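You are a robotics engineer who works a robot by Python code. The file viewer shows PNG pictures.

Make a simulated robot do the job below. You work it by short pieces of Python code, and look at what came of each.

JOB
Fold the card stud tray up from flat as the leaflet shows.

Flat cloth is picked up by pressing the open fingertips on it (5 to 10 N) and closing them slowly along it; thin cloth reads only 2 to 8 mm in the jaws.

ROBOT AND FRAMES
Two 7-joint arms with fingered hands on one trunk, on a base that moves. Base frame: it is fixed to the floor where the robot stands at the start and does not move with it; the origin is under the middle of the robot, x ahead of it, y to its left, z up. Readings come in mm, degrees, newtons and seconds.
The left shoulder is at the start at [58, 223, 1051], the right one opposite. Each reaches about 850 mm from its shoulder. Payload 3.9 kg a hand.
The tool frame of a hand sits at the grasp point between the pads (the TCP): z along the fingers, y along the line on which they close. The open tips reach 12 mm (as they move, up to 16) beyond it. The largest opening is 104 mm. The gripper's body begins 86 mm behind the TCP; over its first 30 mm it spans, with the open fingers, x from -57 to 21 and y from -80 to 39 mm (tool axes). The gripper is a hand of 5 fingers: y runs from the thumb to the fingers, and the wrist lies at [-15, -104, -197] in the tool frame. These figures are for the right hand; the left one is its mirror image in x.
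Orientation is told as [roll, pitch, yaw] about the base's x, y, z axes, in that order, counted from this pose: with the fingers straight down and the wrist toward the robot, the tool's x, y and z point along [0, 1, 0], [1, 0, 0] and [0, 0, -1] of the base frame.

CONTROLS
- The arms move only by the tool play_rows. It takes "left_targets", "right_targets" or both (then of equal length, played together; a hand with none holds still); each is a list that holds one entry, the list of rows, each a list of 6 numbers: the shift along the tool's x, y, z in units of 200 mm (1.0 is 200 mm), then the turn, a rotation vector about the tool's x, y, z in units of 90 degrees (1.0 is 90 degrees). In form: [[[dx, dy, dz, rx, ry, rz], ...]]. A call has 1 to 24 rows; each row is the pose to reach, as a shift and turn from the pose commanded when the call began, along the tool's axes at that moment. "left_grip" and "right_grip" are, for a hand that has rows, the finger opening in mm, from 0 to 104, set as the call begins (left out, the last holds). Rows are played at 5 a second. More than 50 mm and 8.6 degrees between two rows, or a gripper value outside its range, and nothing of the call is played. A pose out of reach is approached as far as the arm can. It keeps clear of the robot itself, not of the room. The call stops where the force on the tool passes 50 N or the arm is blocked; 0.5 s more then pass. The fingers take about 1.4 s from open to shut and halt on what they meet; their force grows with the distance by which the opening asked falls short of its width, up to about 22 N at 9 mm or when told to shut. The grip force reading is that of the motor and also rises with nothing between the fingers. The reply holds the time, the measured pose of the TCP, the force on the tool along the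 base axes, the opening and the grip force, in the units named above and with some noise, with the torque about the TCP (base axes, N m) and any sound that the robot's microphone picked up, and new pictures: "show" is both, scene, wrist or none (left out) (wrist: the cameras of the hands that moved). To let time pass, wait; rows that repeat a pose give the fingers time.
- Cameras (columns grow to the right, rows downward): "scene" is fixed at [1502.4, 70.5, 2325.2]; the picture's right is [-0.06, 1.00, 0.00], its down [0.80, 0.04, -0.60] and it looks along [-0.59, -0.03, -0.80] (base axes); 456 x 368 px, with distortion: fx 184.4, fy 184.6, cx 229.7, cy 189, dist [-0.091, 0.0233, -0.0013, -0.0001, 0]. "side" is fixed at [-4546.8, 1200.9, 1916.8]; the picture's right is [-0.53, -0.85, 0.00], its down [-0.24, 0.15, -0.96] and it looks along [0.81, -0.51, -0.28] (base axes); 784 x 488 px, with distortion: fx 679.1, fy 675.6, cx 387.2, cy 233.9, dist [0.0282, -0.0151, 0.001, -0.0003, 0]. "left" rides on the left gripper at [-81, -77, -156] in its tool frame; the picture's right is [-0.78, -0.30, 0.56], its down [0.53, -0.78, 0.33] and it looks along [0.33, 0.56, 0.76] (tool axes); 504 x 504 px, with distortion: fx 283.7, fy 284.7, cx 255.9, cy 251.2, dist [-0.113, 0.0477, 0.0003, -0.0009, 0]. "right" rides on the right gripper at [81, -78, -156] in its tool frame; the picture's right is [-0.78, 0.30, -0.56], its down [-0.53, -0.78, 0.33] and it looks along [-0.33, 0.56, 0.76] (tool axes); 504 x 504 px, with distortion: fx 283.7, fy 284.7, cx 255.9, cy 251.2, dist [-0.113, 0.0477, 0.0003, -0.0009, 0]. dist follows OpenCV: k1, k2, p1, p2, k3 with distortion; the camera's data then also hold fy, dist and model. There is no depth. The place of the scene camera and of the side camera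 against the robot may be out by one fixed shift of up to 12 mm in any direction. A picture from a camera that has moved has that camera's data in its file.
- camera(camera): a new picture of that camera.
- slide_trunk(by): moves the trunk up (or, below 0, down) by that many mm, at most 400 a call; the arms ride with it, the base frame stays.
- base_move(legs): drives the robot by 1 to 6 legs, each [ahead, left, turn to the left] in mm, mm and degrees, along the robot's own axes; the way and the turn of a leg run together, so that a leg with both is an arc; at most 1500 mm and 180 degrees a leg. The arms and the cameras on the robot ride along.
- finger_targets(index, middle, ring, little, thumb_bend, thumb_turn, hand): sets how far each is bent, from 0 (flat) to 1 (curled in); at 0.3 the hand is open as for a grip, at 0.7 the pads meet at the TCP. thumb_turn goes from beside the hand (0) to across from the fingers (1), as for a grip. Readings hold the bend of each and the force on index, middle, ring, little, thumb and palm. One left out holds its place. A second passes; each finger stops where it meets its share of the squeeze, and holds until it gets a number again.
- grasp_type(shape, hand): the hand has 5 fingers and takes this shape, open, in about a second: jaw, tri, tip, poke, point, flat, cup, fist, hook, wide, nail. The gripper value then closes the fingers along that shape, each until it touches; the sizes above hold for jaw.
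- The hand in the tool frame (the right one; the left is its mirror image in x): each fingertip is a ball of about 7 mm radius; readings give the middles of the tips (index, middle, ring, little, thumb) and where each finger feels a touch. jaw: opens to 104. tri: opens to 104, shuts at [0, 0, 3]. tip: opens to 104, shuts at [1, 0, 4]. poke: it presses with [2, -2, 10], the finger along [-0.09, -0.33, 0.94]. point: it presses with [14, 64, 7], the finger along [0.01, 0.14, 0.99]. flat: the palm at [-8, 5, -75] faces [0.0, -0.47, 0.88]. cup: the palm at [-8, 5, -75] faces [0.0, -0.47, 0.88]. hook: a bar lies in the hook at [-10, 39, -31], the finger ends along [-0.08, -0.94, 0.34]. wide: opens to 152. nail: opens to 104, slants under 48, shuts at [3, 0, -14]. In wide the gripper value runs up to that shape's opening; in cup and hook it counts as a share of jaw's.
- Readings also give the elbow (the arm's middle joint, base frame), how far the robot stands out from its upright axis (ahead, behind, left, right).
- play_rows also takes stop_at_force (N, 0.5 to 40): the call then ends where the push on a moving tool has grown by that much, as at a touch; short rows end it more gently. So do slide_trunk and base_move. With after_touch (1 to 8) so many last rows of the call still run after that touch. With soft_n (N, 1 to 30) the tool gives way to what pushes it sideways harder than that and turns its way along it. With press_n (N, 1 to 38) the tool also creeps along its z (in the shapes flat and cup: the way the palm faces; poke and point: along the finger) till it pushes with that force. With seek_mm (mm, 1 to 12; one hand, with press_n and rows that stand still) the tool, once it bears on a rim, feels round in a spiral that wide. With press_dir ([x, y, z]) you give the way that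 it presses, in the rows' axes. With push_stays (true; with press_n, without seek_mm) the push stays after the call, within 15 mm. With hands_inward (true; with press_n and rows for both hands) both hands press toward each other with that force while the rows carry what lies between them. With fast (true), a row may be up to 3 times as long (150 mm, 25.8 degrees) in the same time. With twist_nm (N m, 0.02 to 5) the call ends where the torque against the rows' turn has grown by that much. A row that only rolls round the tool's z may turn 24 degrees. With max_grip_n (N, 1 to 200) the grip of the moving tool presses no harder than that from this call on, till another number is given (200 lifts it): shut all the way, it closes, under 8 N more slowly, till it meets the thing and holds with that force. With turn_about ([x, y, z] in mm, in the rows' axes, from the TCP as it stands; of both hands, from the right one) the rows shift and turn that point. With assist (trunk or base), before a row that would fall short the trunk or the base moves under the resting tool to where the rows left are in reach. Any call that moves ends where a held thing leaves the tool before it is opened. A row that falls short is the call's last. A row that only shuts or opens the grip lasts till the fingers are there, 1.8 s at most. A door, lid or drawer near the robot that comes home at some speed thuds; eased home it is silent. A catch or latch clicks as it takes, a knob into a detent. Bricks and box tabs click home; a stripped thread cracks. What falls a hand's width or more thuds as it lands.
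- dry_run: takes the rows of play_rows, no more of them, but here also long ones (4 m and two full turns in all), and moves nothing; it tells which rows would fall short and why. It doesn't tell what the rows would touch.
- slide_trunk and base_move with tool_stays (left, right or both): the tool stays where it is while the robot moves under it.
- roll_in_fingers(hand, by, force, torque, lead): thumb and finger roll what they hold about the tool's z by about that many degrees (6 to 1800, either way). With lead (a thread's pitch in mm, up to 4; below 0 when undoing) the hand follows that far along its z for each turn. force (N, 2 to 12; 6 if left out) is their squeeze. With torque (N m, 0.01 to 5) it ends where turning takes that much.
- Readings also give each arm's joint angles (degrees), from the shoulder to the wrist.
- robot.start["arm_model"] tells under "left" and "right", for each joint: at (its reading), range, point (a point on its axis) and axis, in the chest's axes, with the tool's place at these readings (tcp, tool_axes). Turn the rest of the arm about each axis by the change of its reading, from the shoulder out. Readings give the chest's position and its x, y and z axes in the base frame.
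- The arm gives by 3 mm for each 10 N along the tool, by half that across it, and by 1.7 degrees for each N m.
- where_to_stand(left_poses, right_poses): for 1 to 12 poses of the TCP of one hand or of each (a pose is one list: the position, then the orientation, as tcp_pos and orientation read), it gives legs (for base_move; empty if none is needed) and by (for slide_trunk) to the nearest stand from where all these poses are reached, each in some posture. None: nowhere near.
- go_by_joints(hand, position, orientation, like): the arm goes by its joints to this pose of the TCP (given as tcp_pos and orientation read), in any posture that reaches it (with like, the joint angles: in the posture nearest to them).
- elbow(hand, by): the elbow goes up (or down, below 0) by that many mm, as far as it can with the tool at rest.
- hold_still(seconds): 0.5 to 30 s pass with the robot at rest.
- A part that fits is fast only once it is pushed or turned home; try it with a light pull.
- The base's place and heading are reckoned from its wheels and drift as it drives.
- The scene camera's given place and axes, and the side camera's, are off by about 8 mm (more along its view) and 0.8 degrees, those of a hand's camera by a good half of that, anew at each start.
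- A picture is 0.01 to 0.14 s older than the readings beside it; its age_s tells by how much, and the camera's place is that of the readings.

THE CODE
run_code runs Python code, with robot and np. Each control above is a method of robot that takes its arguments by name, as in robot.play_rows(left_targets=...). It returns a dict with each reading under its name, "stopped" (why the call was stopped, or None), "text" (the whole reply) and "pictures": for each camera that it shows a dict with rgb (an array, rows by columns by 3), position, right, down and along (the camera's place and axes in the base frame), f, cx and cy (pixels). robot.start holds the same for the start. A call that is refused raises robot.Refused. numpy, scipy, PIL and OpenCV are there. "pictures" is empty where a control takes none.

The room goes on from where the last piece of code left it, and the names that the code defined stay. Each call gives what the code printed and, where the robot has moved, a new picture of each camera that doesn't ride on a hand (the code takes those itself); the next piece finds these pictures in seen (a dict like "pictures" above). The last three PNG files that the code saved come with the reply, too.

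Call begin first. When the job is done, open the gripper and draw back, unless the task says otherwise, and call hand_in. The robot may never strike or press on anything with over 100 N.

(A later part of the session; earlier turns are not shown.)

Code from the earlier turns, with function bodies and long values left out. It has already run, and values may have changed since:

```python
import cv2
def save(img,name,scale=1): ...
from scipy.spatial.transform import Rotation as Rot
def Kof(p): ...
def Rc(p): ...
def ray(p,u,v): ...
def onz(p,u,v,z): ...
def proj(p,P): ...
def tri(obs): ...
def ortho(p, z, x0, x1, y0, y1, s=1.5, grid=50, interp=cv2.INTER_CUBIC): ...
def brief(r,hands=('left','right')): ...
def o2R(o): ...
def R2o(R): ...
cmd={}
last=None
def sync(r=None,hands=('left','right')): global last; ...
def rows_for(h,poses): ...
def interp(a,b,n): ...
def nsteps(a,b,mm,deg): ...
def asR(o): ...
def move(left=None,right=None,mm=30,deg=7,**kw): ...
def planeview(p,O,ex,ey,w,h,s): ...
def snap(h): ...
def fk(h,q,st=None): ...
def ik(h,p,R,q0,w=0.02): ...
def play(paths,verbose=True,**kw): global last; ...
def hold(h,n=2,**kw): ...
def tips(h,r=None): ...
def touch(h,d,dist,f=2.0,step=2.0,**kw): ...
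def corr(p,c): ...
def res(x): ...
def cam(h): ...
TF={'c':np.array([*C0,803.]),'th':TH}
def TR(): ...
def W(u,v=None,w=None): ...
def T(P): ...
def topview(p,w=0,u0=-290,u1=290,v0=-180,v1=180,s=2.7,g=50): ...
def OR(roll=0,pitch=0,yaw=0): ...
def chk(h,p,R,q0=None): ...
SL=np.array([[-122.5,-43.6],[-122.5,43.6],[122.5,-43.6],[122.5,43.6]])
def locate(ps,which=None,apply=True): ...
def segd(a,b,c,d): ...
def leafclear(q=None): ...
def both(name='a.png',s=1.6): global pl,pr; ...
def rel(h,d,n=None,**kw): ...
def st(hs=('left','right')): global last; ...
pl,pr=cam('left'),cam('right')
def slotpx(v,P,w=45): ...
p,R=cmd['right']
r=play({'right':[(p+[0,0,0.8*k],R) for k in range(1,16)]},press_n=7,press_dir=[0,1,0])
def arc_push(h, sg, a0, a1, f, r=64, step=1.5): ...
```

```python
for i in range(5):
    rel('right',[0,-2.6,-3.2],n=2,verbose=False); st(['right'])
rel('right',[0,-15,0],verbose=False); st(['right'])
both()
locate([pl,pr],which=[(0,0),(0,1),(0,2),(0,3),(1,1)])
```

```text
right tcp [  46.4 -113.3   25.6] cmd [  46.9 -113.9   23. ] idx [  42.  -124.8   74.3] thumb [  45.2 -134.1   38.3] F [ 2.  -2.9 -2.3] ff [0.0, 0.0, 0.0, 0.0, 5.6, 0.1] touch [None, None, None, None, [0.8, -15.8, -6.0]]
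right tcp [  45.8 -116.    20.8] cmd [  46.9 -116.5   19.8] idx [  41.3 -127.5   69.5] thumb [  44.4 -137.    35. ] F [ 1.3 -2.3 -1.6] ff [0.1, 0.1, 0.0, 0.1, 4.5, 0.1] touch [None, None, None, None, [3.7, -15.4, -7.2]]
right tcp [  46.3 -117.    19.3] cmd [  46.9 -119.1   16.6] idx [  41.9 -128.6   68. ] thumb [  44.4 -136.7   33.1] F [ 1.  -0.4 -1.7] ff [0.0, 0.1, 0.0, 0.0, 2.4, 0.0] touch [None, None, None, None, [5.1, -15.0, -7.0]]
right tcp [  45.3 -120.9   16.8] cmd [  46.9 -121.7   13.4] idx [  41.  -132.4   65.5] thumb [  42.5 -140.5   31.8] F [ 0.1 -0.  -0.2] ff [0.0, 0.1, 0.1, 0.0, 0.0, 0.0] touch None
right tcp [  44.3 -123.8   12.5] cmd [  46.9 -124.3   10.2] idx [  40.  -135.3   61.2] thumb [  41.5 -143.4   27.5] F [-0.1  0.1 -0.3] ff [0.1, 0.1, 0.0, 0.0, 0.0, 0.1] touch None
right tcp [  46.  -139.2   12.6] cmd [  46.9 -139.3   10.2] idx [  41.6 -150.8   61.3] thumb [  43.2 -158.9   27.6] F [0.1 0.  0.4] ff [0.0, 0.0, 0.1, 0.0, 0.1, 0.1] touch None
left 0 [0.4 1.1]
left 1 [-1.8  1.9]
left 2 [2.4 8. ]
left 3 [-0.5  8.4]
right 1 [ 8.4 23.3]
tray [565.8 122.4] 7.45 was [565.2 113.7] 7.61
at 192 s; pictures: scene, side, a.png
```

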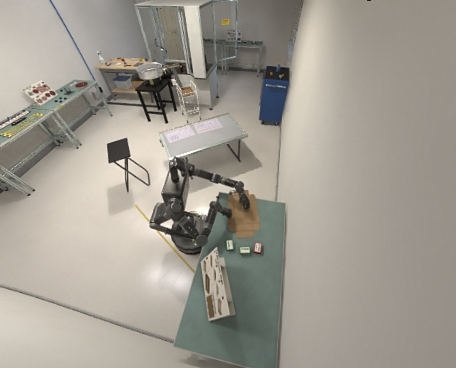

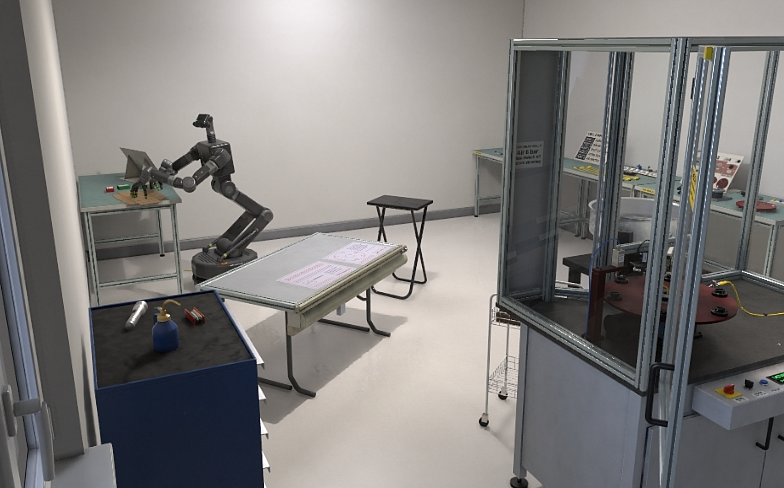

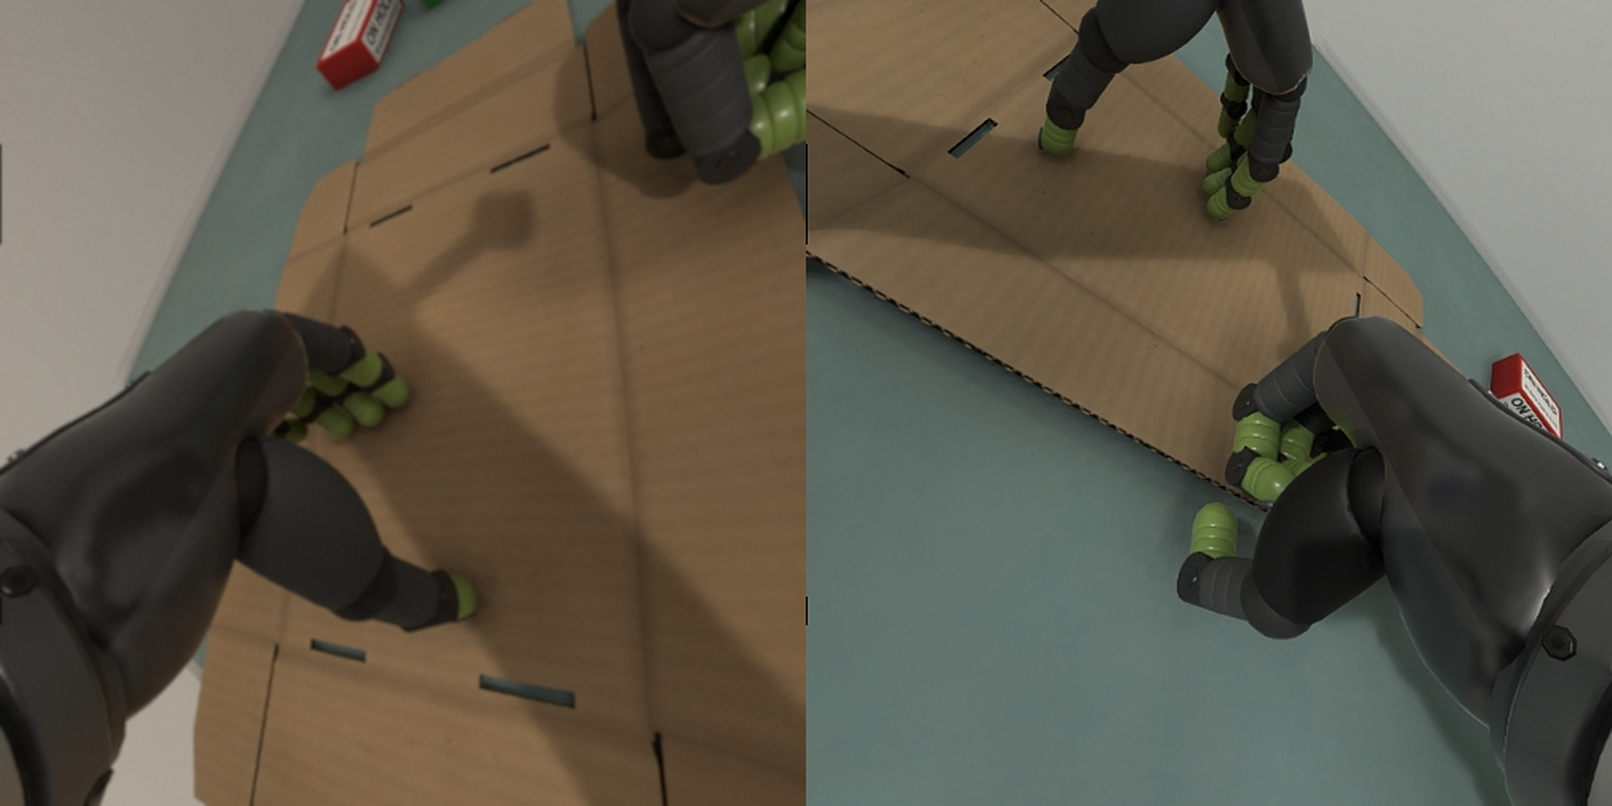

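```python
locate([pl,pr],which=[(0,0),(0,1),(0,2),(0,3),(1,0)])
ANG={'s-':20,'s+':0,'e--':0,'e-+':0,'e+-':0,'e++':0,'E-':0,'E+':0,'T-':0,'T+':0,'F-':0,'F+':0}
sg=lambda s:'+' if s>0 else '-'
def cs(a): return np.cos(np.radians(a)),np.sin(np.radians(a))
def wallpt(sv,u,r,A=None,off=0):
    A=A or ANG; c,s=cs(A['s'+sg(sv)]); return np.array([u,sv*(81+r*c+off*s),r*s-off*c])
def earpt(su,sv,l,r,A=None,off=0):
    A=A or ANG; c,s=cs(A['e'+sg(su)+sg(sv)]); return wallpt(sv,su*(126+l*c+off*s),r,A,-l*s+off*c)
def endpt(su,v,r,A=None,off=0):
    A=A or ANG; a=A['E'+sg(su)]; p=np.array([129.,0]); 
    for L,da in ((64,A['T'+sg(su)]),(7,A['F'+sg(su)]),(1e9,0)):
        c,s=cs(a)
        if r<=L: p=p+r*np.array([c,s])+off*np.array([s,-c]); break
        p=p+L*np.array([c,s]); r-=L; a+=da
    return np.array([su*p[0],v,p[1]])
def wire(A=None):
    L=[[np.array([a,b,0]) for a,b in ((-129,-81),(129,-81),(129,81),(-129,81),(-129,-81))]]
    for s in SL: L.append([np.array([s[0]+a,s[1]+b,0]) for a,b in ((-2.5,-17),(2.5,-17),(2.5,17),(-2.5,17),(-2.5,-17))])
    for sv in (-1,1):
        L.append([wallpt(sv,u,r,A) for u,r in ((-126,0),(-126,64),(126,64),(126,0))])
        for su in (-1,1): L.append([earpt(su,sv,l,r,A) for l,r in ((0,4),(74,4),(77,7),(77,47),(53,59),(0,62))])
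    for su in (-1,1):
        L.append([endpt(su,v,r,A) for v,r in ((-83,0),(-83,64),(83,64),(83,0))])
        L.append([endpt(su,v,r,A) for v,r in ((-79,64),(-79,71),(-76,131),(76,131),(79,71),(79,64))])
        L.append([endpt(su,v,r,A) for v,r in ((-79,71),(79,71))])
    return L
def overlay(p,s=1.6,A=None,col=(0,255,255)):
    im=cv2.resize(p['rgb'],None,fx=s,fy=s,interpolation=cv2.INTER_CUBIC)
    for l in wire(A):
        for a,b in zip(l[:-1],l[1:]):
            n=max(2,int(np.linalg.norm(b-a)/4)); P=W(np.linspace(a,b,n)); c=(P-p['position'])@Rc(p).T
            uv=(proj(p,P)+0.5)*s-0.5
            for q,cc in zip(uv,c):
                if cc[2]>20 and np.hypot(cc[0],cc[1])<1.6*cc[2] and 0<=q[0]<im.shape[1]-1 and 0<=q[1]<im.shape[0]-1: im[int(q[1]):int(q[1])+2,int(q[0]):int(q[0])+2]=col
    return im
def ov(name='b.png'): save(np.hstack([overlay(pl),overlay(pr)]),name)
def fitang(key,fn,p,px,s=1.6,rng=(-10,200)):
    # fn(A) -> two end points of an edge; px a pixel on that edge (in the enlarged picture)
    px=(np.array(px,float)+0.5)/s-0.5; best=[]
    for a in np.arange(*rng,0.5):
        A=dict(ANG); A[key]=a; e=fn(A); uv=proj(p,W(np.linspace(e[0],e[1],200))); best.append((np.linalg.norm(uv-px,axis=1).min(),a))
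    b=np.array(best); loc=[(round(b[i,1],1),round(b[i,0],1)) for i in range(1,len(b)-1) if b[i,0]<=b[i-1,0] and b[i,0]<b[i+1,0] and b[i,0]<8]
    return loc
ov()
```

```text
left 0 [-1.3 -7.7]
left 1 [-3.7 -7. ]
left 2 [ 0.8 -0. ]
left 3 [-2.4  0.6]
right 0 [ 0.8 -8.6]
tray [564.8 118.5] 9.35 was [565.8 122.4] 7.45
at 192 s; pictures: b.png
```

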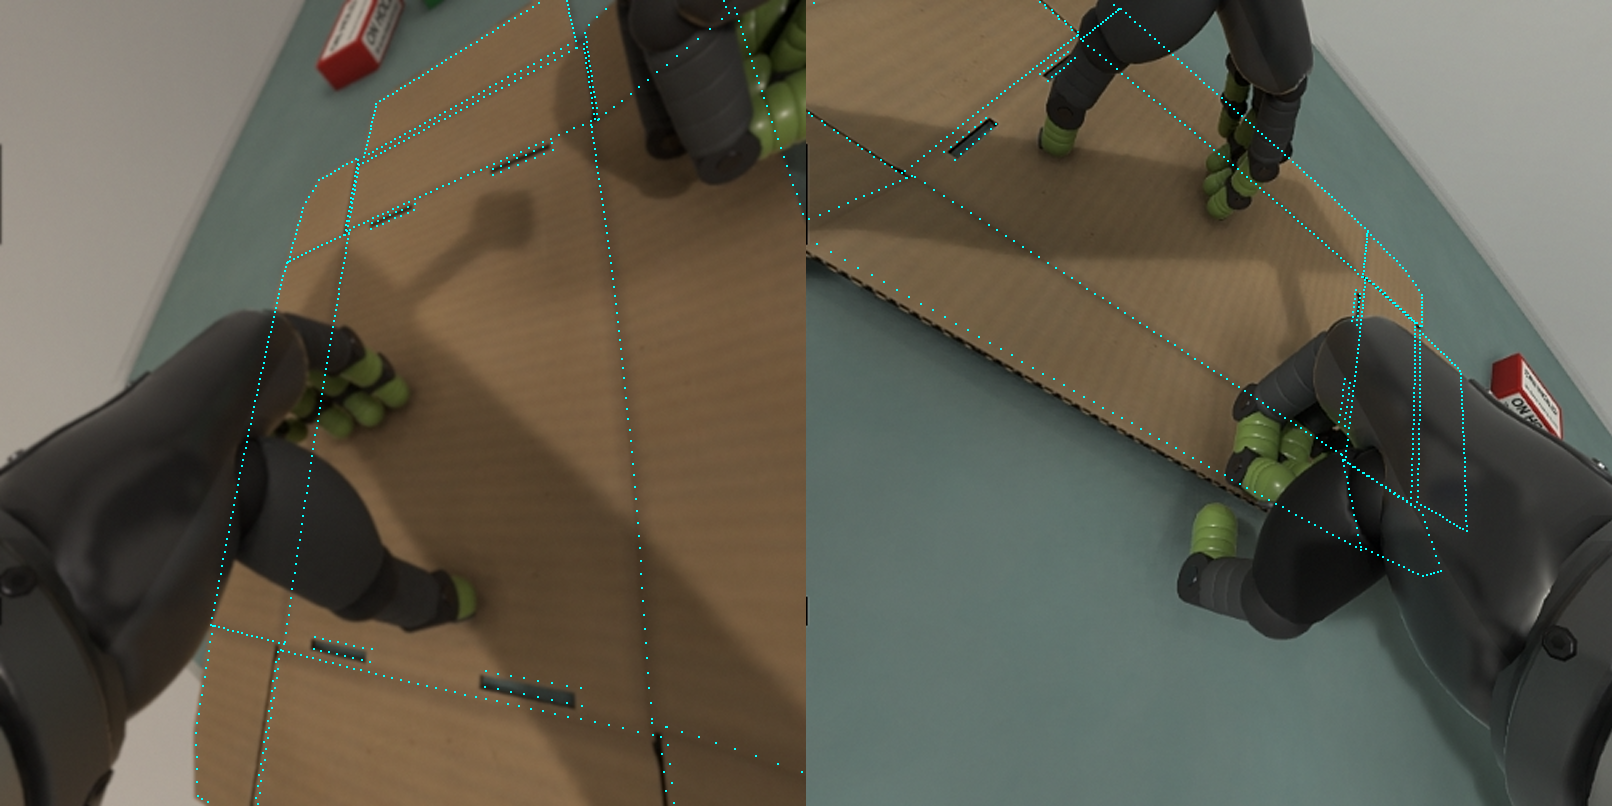

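```python
print(fitang('s-',lambda A:(wallpt(-1,-126,64,A),wallpt(-1,126,64,A)),pr,(1100-806,415)))
ANG['s-']=14
rel('right',[0,-40,60],verbose=False)
def drag(h,dc,dth,f=10,stays=True):
    # move the tray by dc (base frame) and turn it by dth about its centre, the hand pressing on it
    sync(hands=(h,)); p,R=cmd[h]; c=TF['c'].copy(); n=int(np.ceil(max(np.linalg.norm(dc)/4,abs(dth)/1.5,2))); P=[]
    for k in range(1,n+1):
        Q=Rot.from_euler('z',dth*k/n,degrees=True).as_matrix(); P.append((c+np.array([*dc,0])*k/n+Q@(p-c),Q@R))
    for i in range(0,n,22):
        ch=P[i:i+22]; z=cmd[h][0][2]; ch=[(np.array([a[0],a[1],z]),b) for a,b in ch]; ch+=[ch[-1]]*2
        r=play({h:ch},press_n=f,verbose=False,**({'push_stays':True} if stays else {})); sync(r,(h,))
    TF['c']=c+[*dc,0]; TF['th']+=dth
drag('left',[0,-50],-5,12); st(['left'])
both(); locate([pl,pr],which=[(0,0),(0,1),(0,2),(0,3),(1,0)]); ov('a.png')
```

```text
[(np.float64(16.0), np.float64(1.0))]
left tcp [-49.8   2.3  11.2] cmd [-50.1   2.6  11.1] idx [-5.5 17.2  7.8] thumb [-95.  -19.5   7.6] F [ 1.   3.  12.7] ff [0.1, 5.5, 0.0, 0.0, 7.2, 0.1] touch [None, [8.1, 47.8, 12.2], None, None, [-3.8, -53.5, 9.7]]
left 0 [ 2.7 -0.2]
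left 1 [22.8 -6.1]
left 2 [84.7 28.7]
left 3 [  7.9 -26.6]
right 0 [22.6 23.9]
tray [592.5  74.8] 4.88 was [564.8  68.5] 4.35
at 199 s; pictures: scene, side, a.png
```

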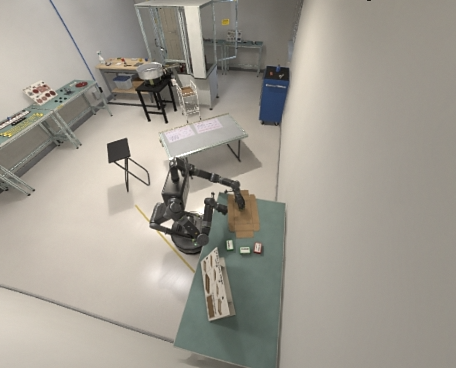

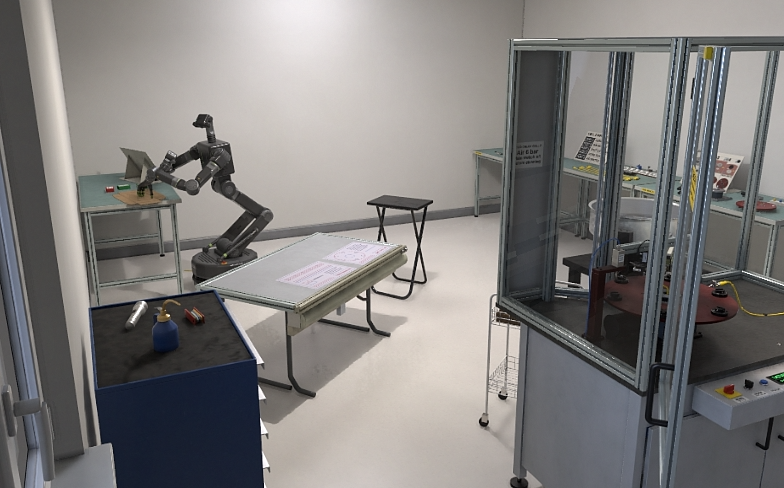

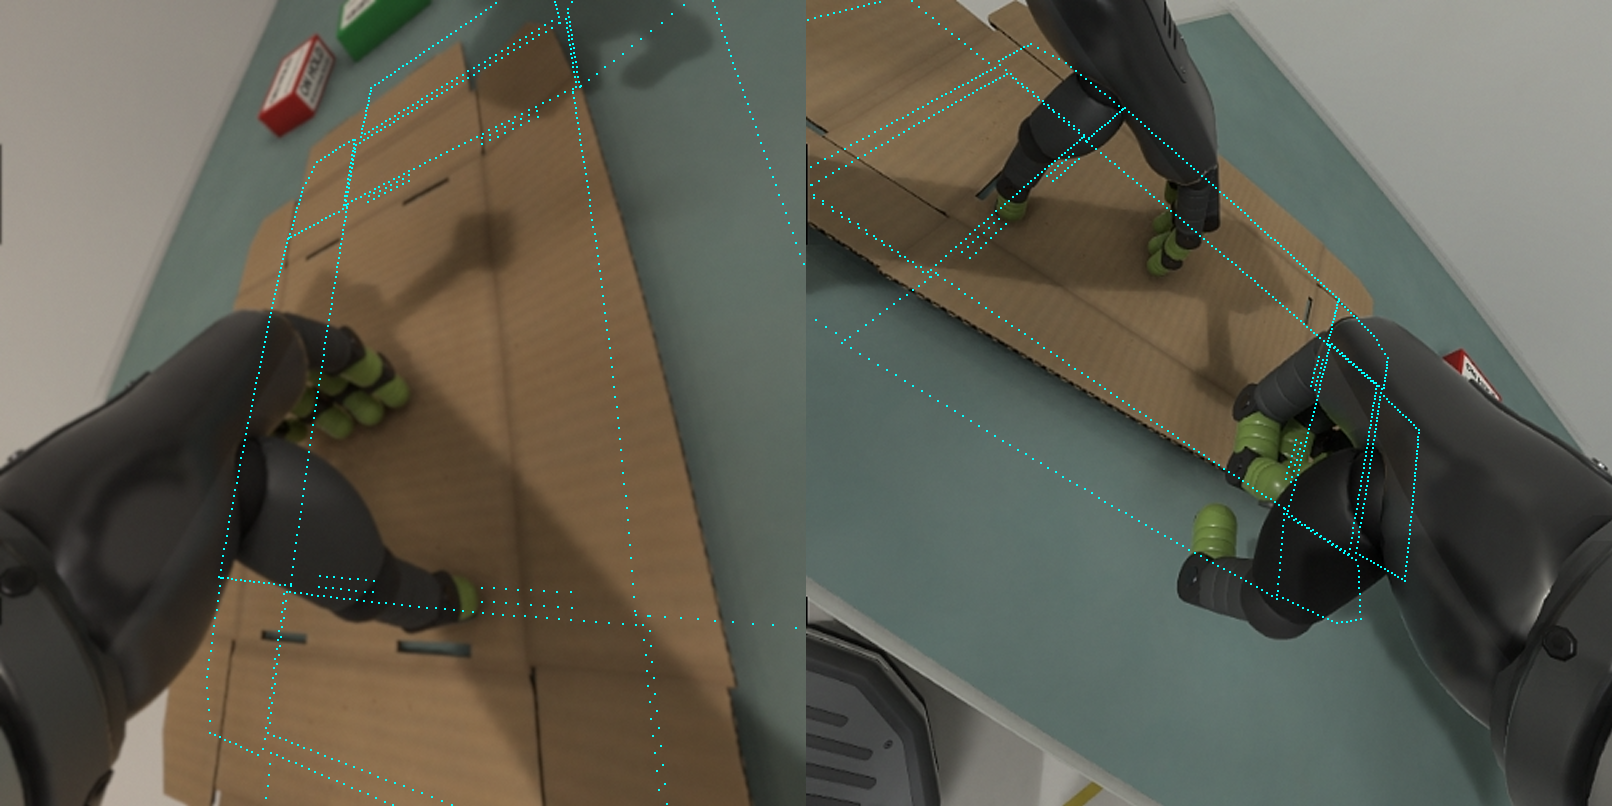

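```python
def locate_px(items,s=1.6):
    # items: (picture, (u,v,w) in tray frame, pixel in the side-by-side picture)
    a=[];b=[]
    for p,q,px in items:
        x=px[0]-(806 if px[0]>=806 else 0); P=onz(p,(x+0.5)/s-0.5,(px[1]+0.5)/s-0.5,803+(q[2] if len(q)>2 else 0)); a.append(q[:2]); b.append(P[:2])
    a=np.array(a,float);b=np.array(b); am,bm=a.mean(0),b.mean(0); H=(a-am).T@(b-bm); th=np.arctan2(H[0,1]-H[1,0],H[0,0]+H[1,1])
    M=np.array([[np.cos(th),-np.sin(th)],[np.sin(th),np.cos(th)]]); c=bm-M@am
    print('tray',c,np.degrees(th).round(2),'res',np.linalg.norm(a@M.T+c-b,axis=1)); TF['c']=np.array([*c,803.]); TF['th']=np.degrees(th)
locate_px([(pl,SL[0],(434,649)),(pl,SL[1],(284,637)),(pl,SL[2],(426,191)),(pl,SL[3],(323,249))])
def release(h,dz=15):
    sync(hands=(h,)); return rel(h,[0,0,dz],verbose=False)
def press(h,f,n=10):
    r=hold(h,n,press_n=f,push_stays=True); sync(r,(h,)); return st([h])
release('left',20)
robot.grasp_type(shape='wide',hand='left'); r=hold('left',5,left_grip=118); print(r['left_fingertips'],r['left_opening'])
```

```text
tray [564.3 118.6] 9.16 res [0.8 0.6 1.2 0.3]
[[-5.9, 66.5, -0.5], [10.7, 66.1, -0.5], [27.2, 67.4, -3.6], [43.0, 64.4, -24.2], [-0.6, -66.4, -2.4]] 117.8
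at 204 s; pictures: scene, side
```

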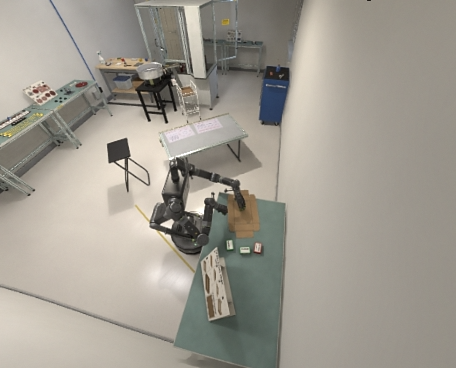

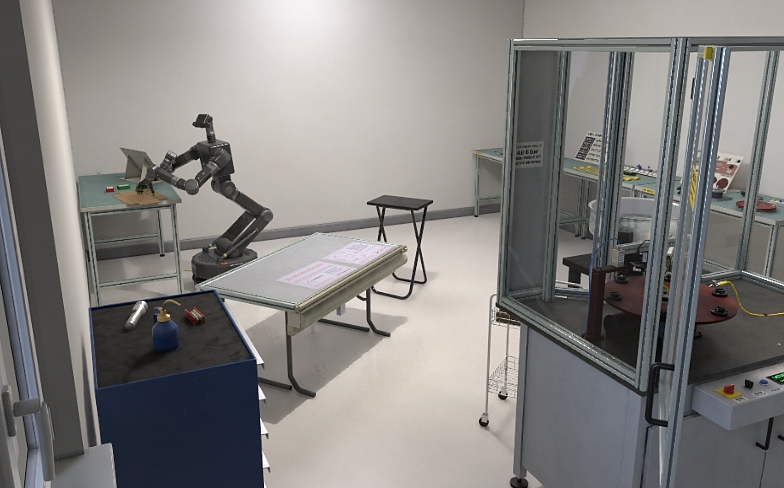

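```python
move(left=(W(-45,10,14),OR(0,-0.8,20)),verbose=False)
press('left',10,14)
drag('left',[0,-45],-5,10); st(['left'])
both(); locate([pl,pr],apply=False); ov('a.png')
```

```text
left tcp [-47.3   9.7   6.8] cmd [-47.3   9.8   6.9] idx [17.1 27.   9. ] thumb [-109.5  -13.8    7.6] F [-1.2 -1.8 10.3] ff [0.0, 7.1, 0.1, 0.0, 3.3, 0.0] touch [None, [10.8, 70.1, 6.6], None, None, [-0.3, -68.6, 3.8]]
left tcp [-46.4  12.    6.2] cmd [-46.1  12.    6.1] idx [17.9 29.7  8.6] thumb [-108.5  -11.7    6.7] F [ 0.6  4.4 10. ] ff [0.1, 6.3, 0.1, 0.1, 4.4, 0.0] touch [None, [11.0, 68.6, 8.1], None, None, [1.5, -68.1, 3.2]]
left 0 [ 2.5 -5.4]
left 1 [-0.4 30.7]
left 2 [87.3 24.6]
left 3 [  6.4 -35.7]
right 0 [ 8.9 25.3]
right 1 [ 5.3 24.4]
right 2 [12.9  2.2]
right 3 [28.  -9.4]
at 212 s; pictures: scene, side, a.png
```

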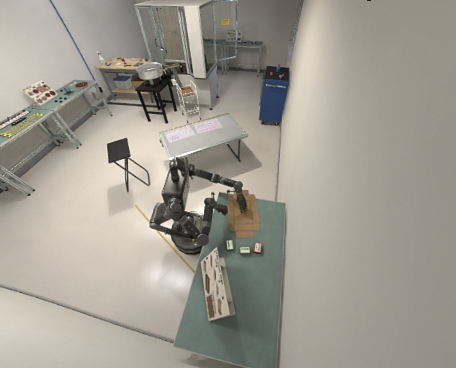

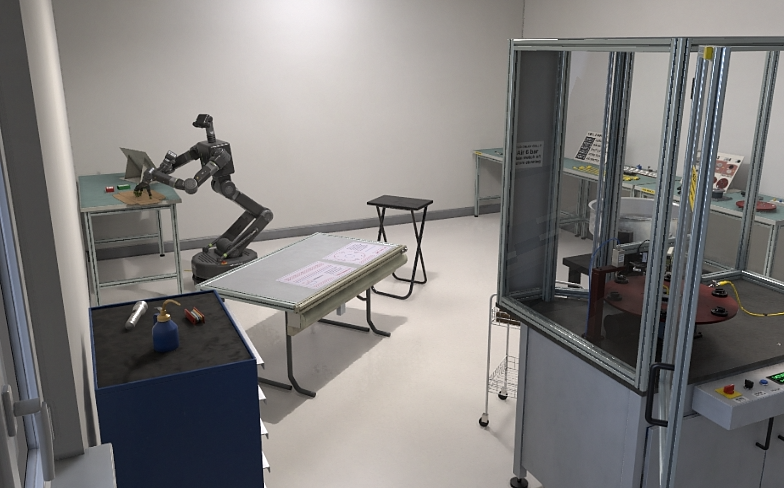

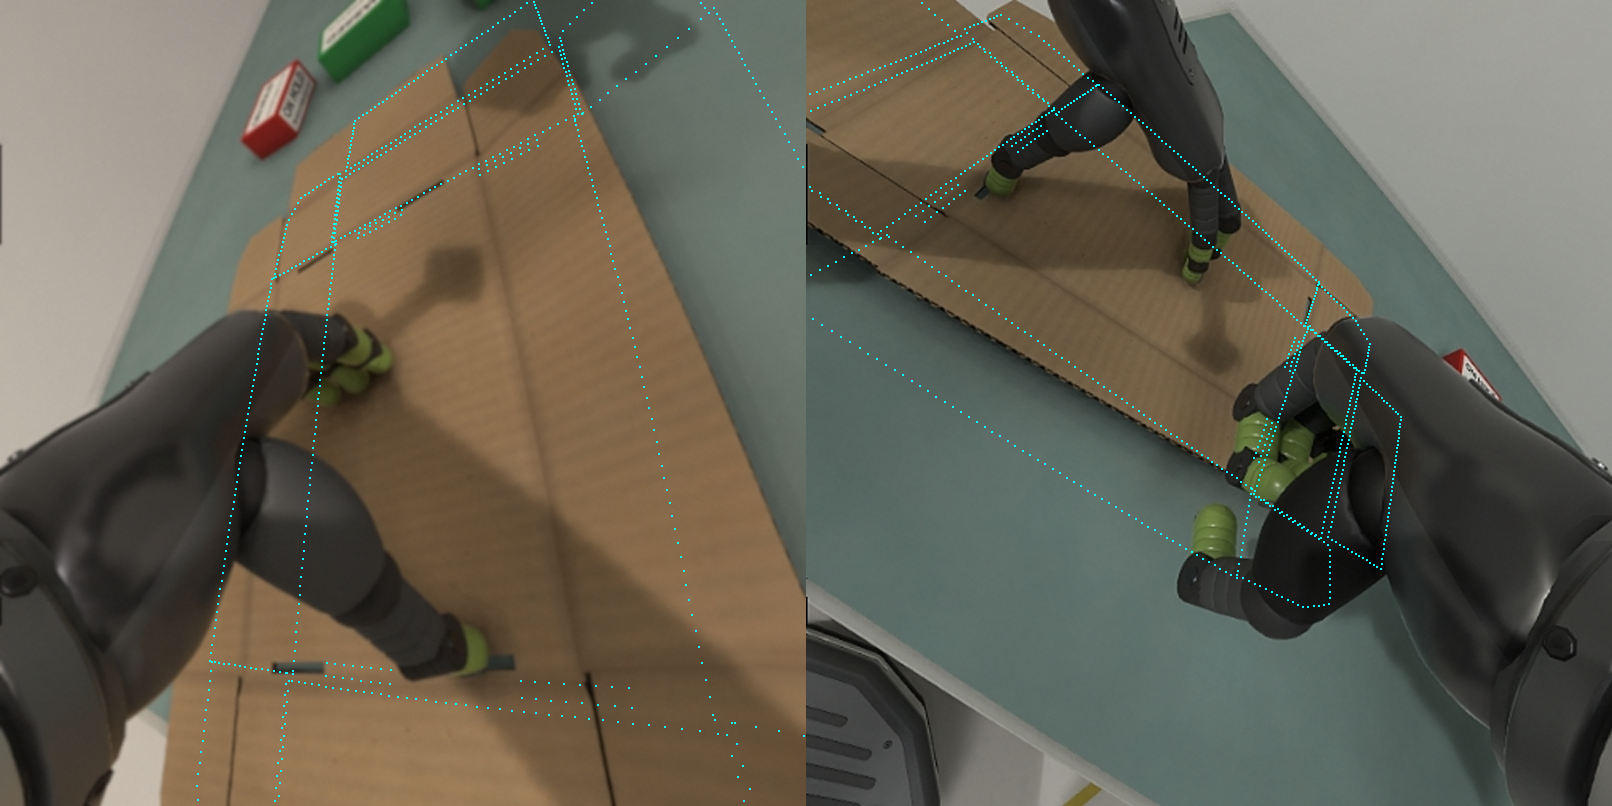

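```python
TF['c']=np.array([564.3,118.6,803]); TF['th']=9.16
locate([pl,pr],which=[(0,1),(0,2),(0,3)],apply=False)
release('left',12)
move(left=(W(-40,12,14),OR(0,-0.3,18)),verbose=False); press('left',20,14)
def tipmove(h,i,pts,R=None,**kw):
    # put fingertip i's middle at the tray-frame points
    o=np.array(last[h+'_fingertips'][i]); Rs=R if isinstance(R,list) else [cmd[h][1] if R is None else R]*len(pts)
    return play({h:[(W(q)-Rk@o,Rk) for q,Rk in zip(pts,Rs)]},**kw)
def tipgo(h,i,q,R=None,**kw):
    R=cmd[h][1] if R is None else R; o=np.array(last[h+'_fingertips'][i])
    return move(**{h:(W(q)-R@o,R)},**kw)
tipgo('right',4,[50,-165,30],OR(0,0,90),verbose=False); tipgo('right',4,[50,-165,6.5],mm=6,verbose=False); st(['right'])
tipgo('right',4,[50,-138,6.5],mm=3,verbose=False); st(['right'])
both()
```

```text
left 1 [-0.6 -0.6]
left 2 [-0.5  2. ]
left 3 [-43.8  19.6]
tray [550.1 120.4] 13.42 was [564.3 118.6] 9.16
left tcp [-41.7   7.3   5.4] cmd [-41.8   7.9   5.9] idx [23.5 21.5  7.2] thumb [-105.   -12.8    6.1] F [-4.3 -4.  20.4] ff [0.0, 14.5, 0.1, 0.1, 4.7, 0.0] touch [None, [7.6, 68.7, 7.0], None, None, [-2.6, -69.9, 3.4]]
right tcp [  49.5 -144.5   -5.2] cmd [  51.6 -145.7   -8.7] idx [  45.6 -156.4   43.5] thumb [  48.1 -163.9    9.9] F [-0.1  0.1  0.4] ff [0.1, 0.1, 0.0, 0.0, 0.0, 0.0] touch None
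right tcp [  49.2 -118.3   -4.5] cmd [  51.6 -118.7   -8.7] idx [  45.2 -130.4   44.1] thumb [  46.5 -138.5   10. ] F [-0.1 -1.1 -1.5] ff [0.0, 0.0, 0.0, 0.1, 1.6, 0.0] touch [None, None, None, None, [1.9, -19.0, -20.0]]
at 224 s; pictures: scene, side, a.png
```

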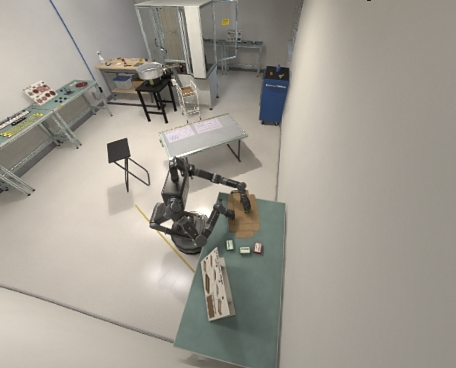

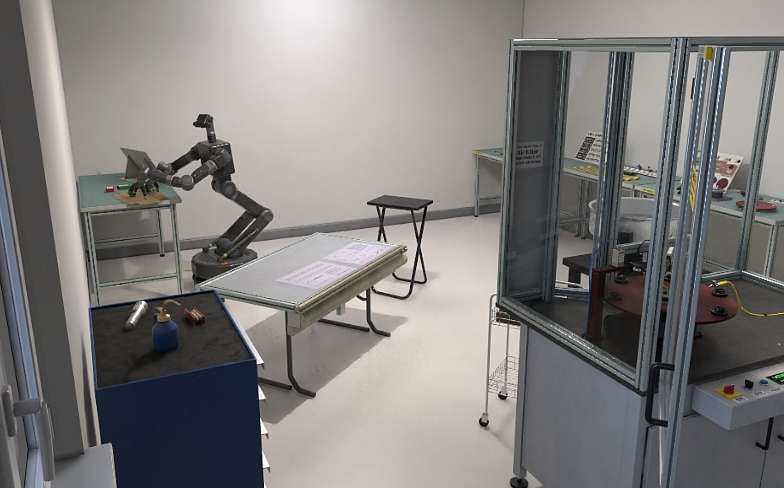

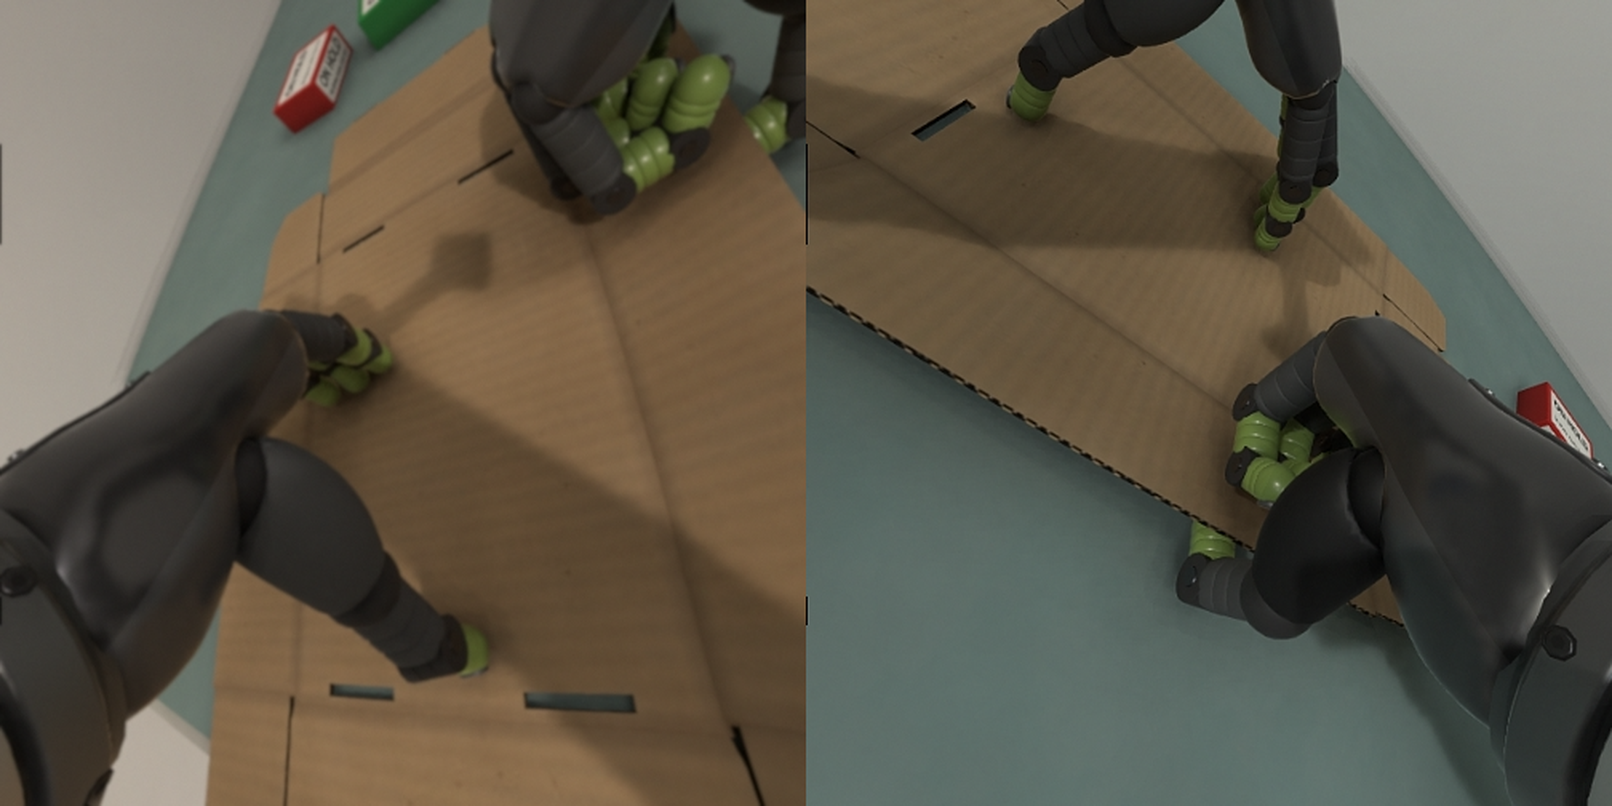

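```python
sync(hands=('right',))
def wall_ball(sv,u,a,r): 
    A=dict(ANG); A['s'+sg(sv)]=a; return wallpt(sv,u,r,A,off=10)
def wall_arc(h,i,sv,u,a0,a1,rf,step=3,**kw):
    n=int(np.ceil(abs(a1-a0)/step)); return tipmove(h,i,[wall_ball(sv,u,a,rf(a)) for a in np.linspace(a0,a1,n+1)[1:]],verbose=False,**kw)
rf=lambda a:57-(a-20)*0.1
for a0,a1 in ((20,45),(45,70),(70,90),(90,110)):
    r=wall_arc('right',4,-1,47,a0,a1,rf); r=st(['right'])
    if np.linalg.norm(r['right_mean force'])>14: break
st(['left']); both(); ANG['s-']=a1; ov()
```

```text
right tcp [  50.  -105.6   14.9] cmd [  49.7 -106.5   17. ] idx [  46.1 -117.7   63.5] thumb [  47.6 -126.3   28. ] F [ 1.6 -3.2 -4.1] ff [0.0, 0.1, 0.0, 0.0, 5.4, 0.0] touch [None, None, None, None, [2.8, -17.2, -18.1]]
right tcp [ 50.3 -89.1  30.8] cmd [ 49.5 -87.5  32.3] idx [  46.3 -101.2   79.4] thumb [  48.3 -110.9   43.8] F [ 0.6 -3.9 -4.2] ff [0.0, 0.0, 0.0, 0.1, 5.3, 0.0] touch [None, None, None, None, [1.6, -15.6, -15.4]]
right tcp [ 49.  -69.1  35.3] cmd [ 49.  -69.2  37. ] idx [ 45.1 -81.1  83.9] thumb [ 47.3 -90.6  48.1] F [ 0.9 -5.1 -2.3] ff [0.0, 0.0, 0.1, 0.0, 4.7, 0.0] touch [None, None, None, None, [1.5, -16.0, -14.2]]
right tcp [ 49.5 -52.9  34.9] cmd [ 48.8 -52.5  35.7] idx [ 45.6 -64.8  83.6] thumb [ 46.9 -74.5  47.8] F [ 0.6 -5.9 -0.4] ff [0.0, 0.0, 0.0, 0.1, 5.3, 0.0] touch [None, None, None, None, [-0.9, -15.8, -5.6]]
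left tcp [-40.4  10.5   5. ] cmd [-41.8   7.9   5.9] idx [24.6 25.3  7. ] thumb [-103.5  -10.9    5.4] F [-2.4  0.2 19.1] ff [0.1, 13.8, 0.1, 0.0, 5.3, 0.1] touch [None, [7.4, 68.9, 8.1], None, None, [-1.3, -69.7, 3.6]]
at 235 s; pictures: scene, side, a.png, b.png
```

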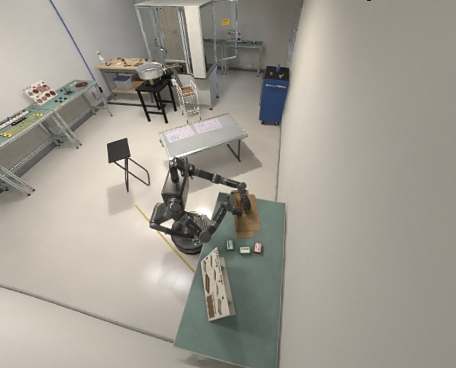

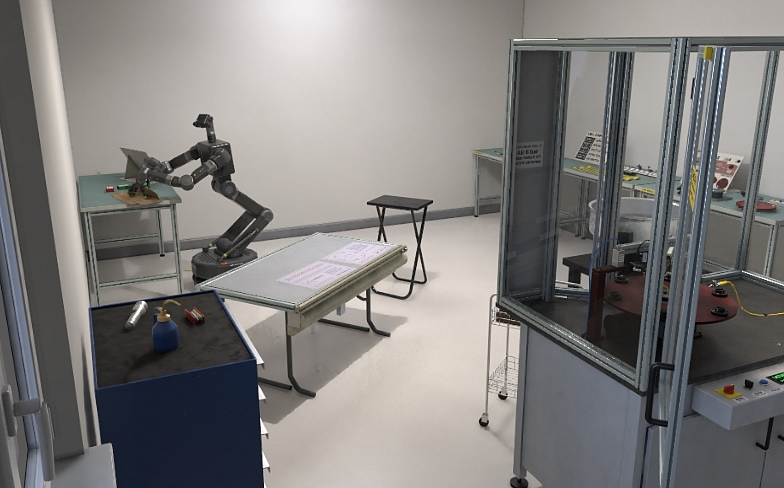

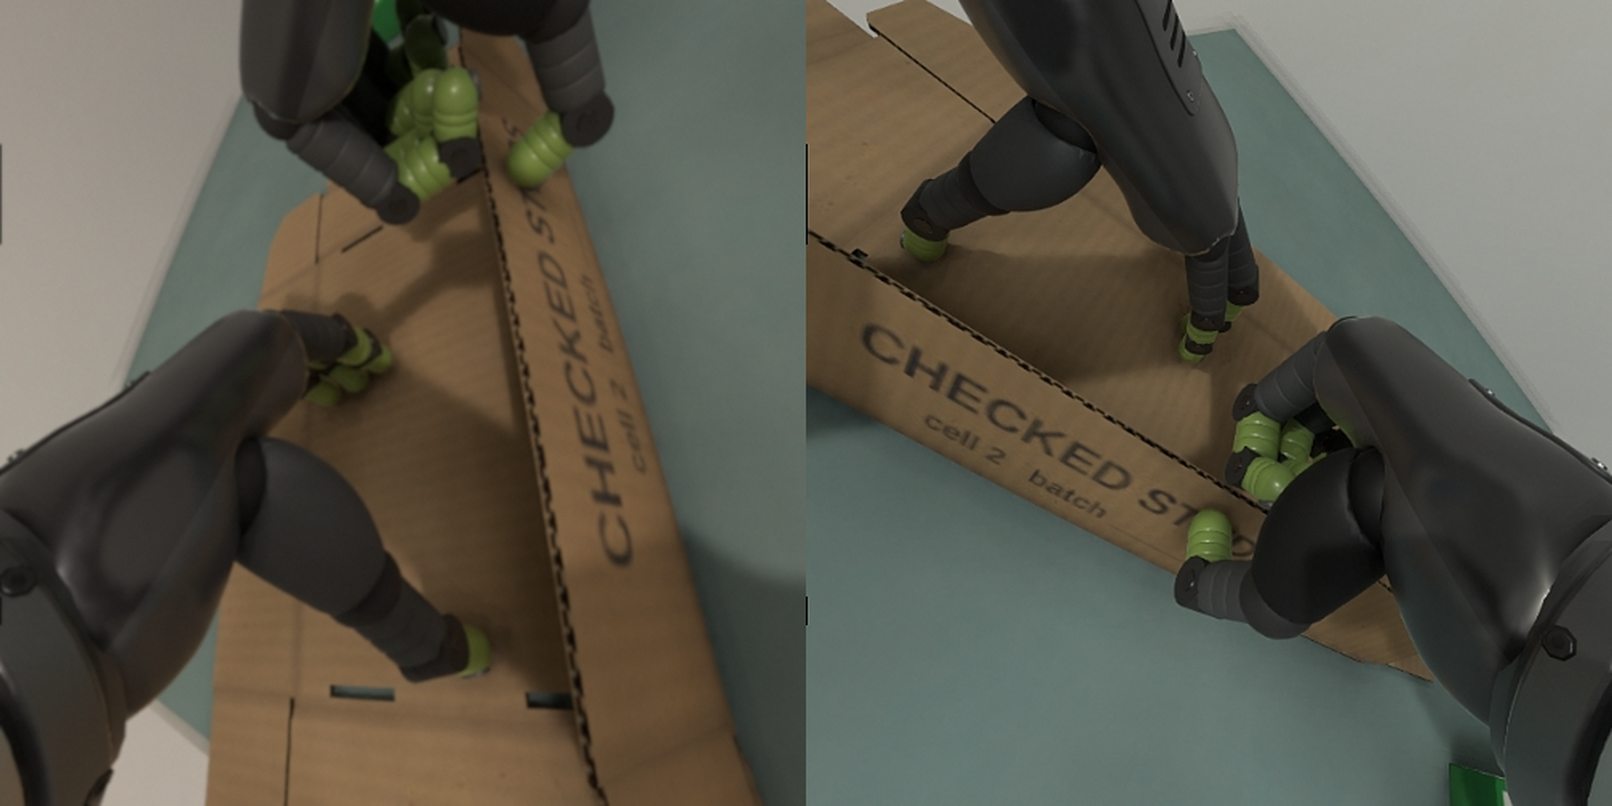

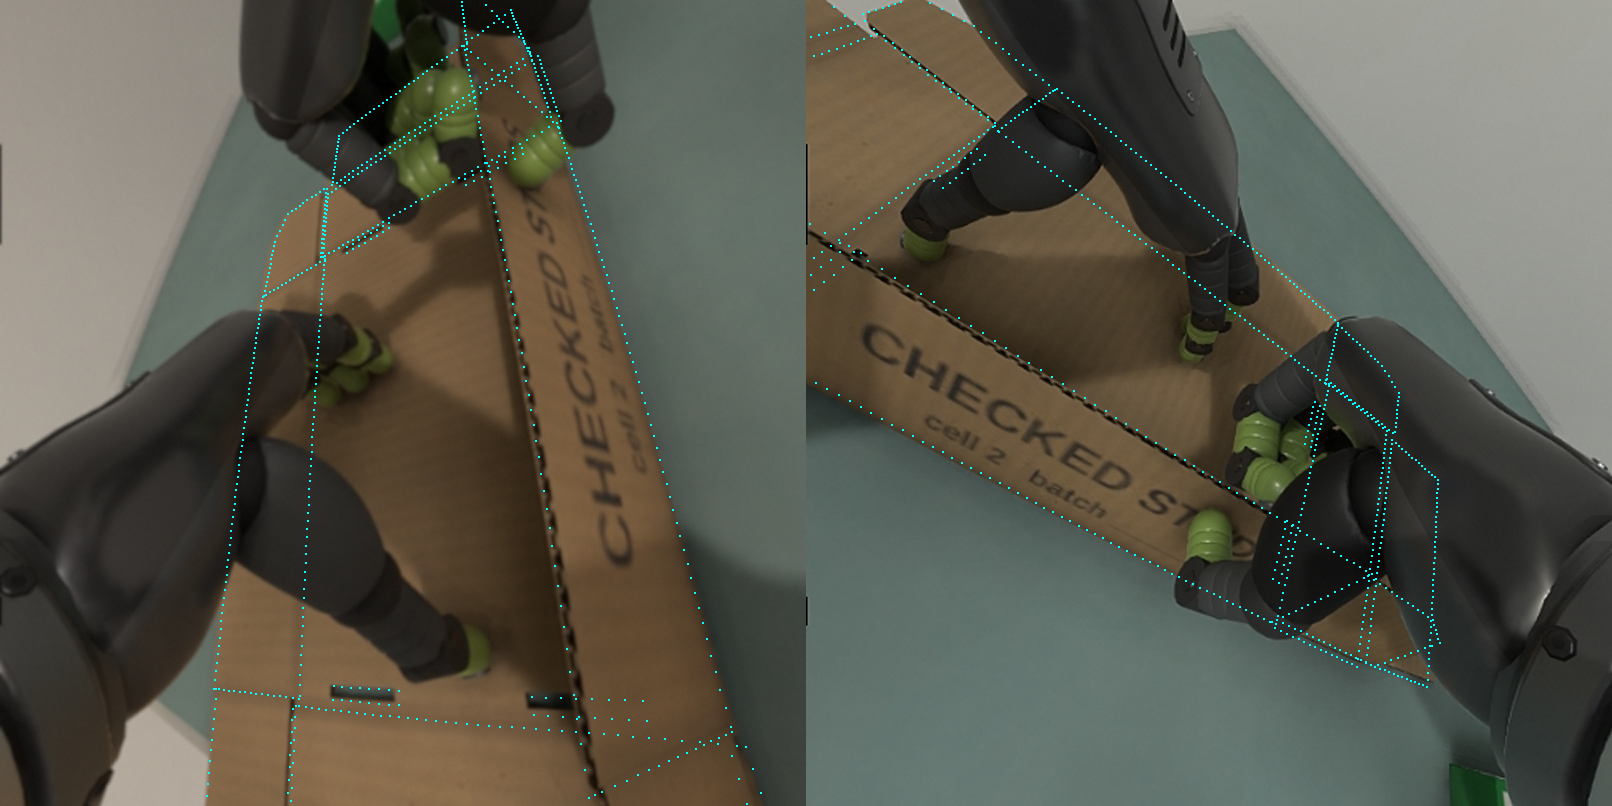

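```python
wall_arc('right',4,-1,47,110,90,rf); st(['right'])
rel('right',[0,-15,0],verbose=False); rel('right',[0,-10,35],verbose=False)
both(); p1=pr
robot.hold_still(seconds=15)
both(); ANG['s-']=90
save(np.hstack([overlay(p1),overlay(pr)]),'b.png'); save(overlay(pl),'a.png')
```

```text
right tcp [ 50.6 -68.4  36.6] cmd [ 49.7 -69.3  37.1] idx [ 46.7 -80.1  85.3] thumb [ 48.8 -88.7  52.2] F [ 0.6 -1.3  0.6] ff [0.0, 0.0, 0.0, 0.0, 1.4, 0.0] touch [None, None, None, None, [2.5, -12.9, -14.6]]
at 255 s; pictures: scene, side, b.png, a.png
```

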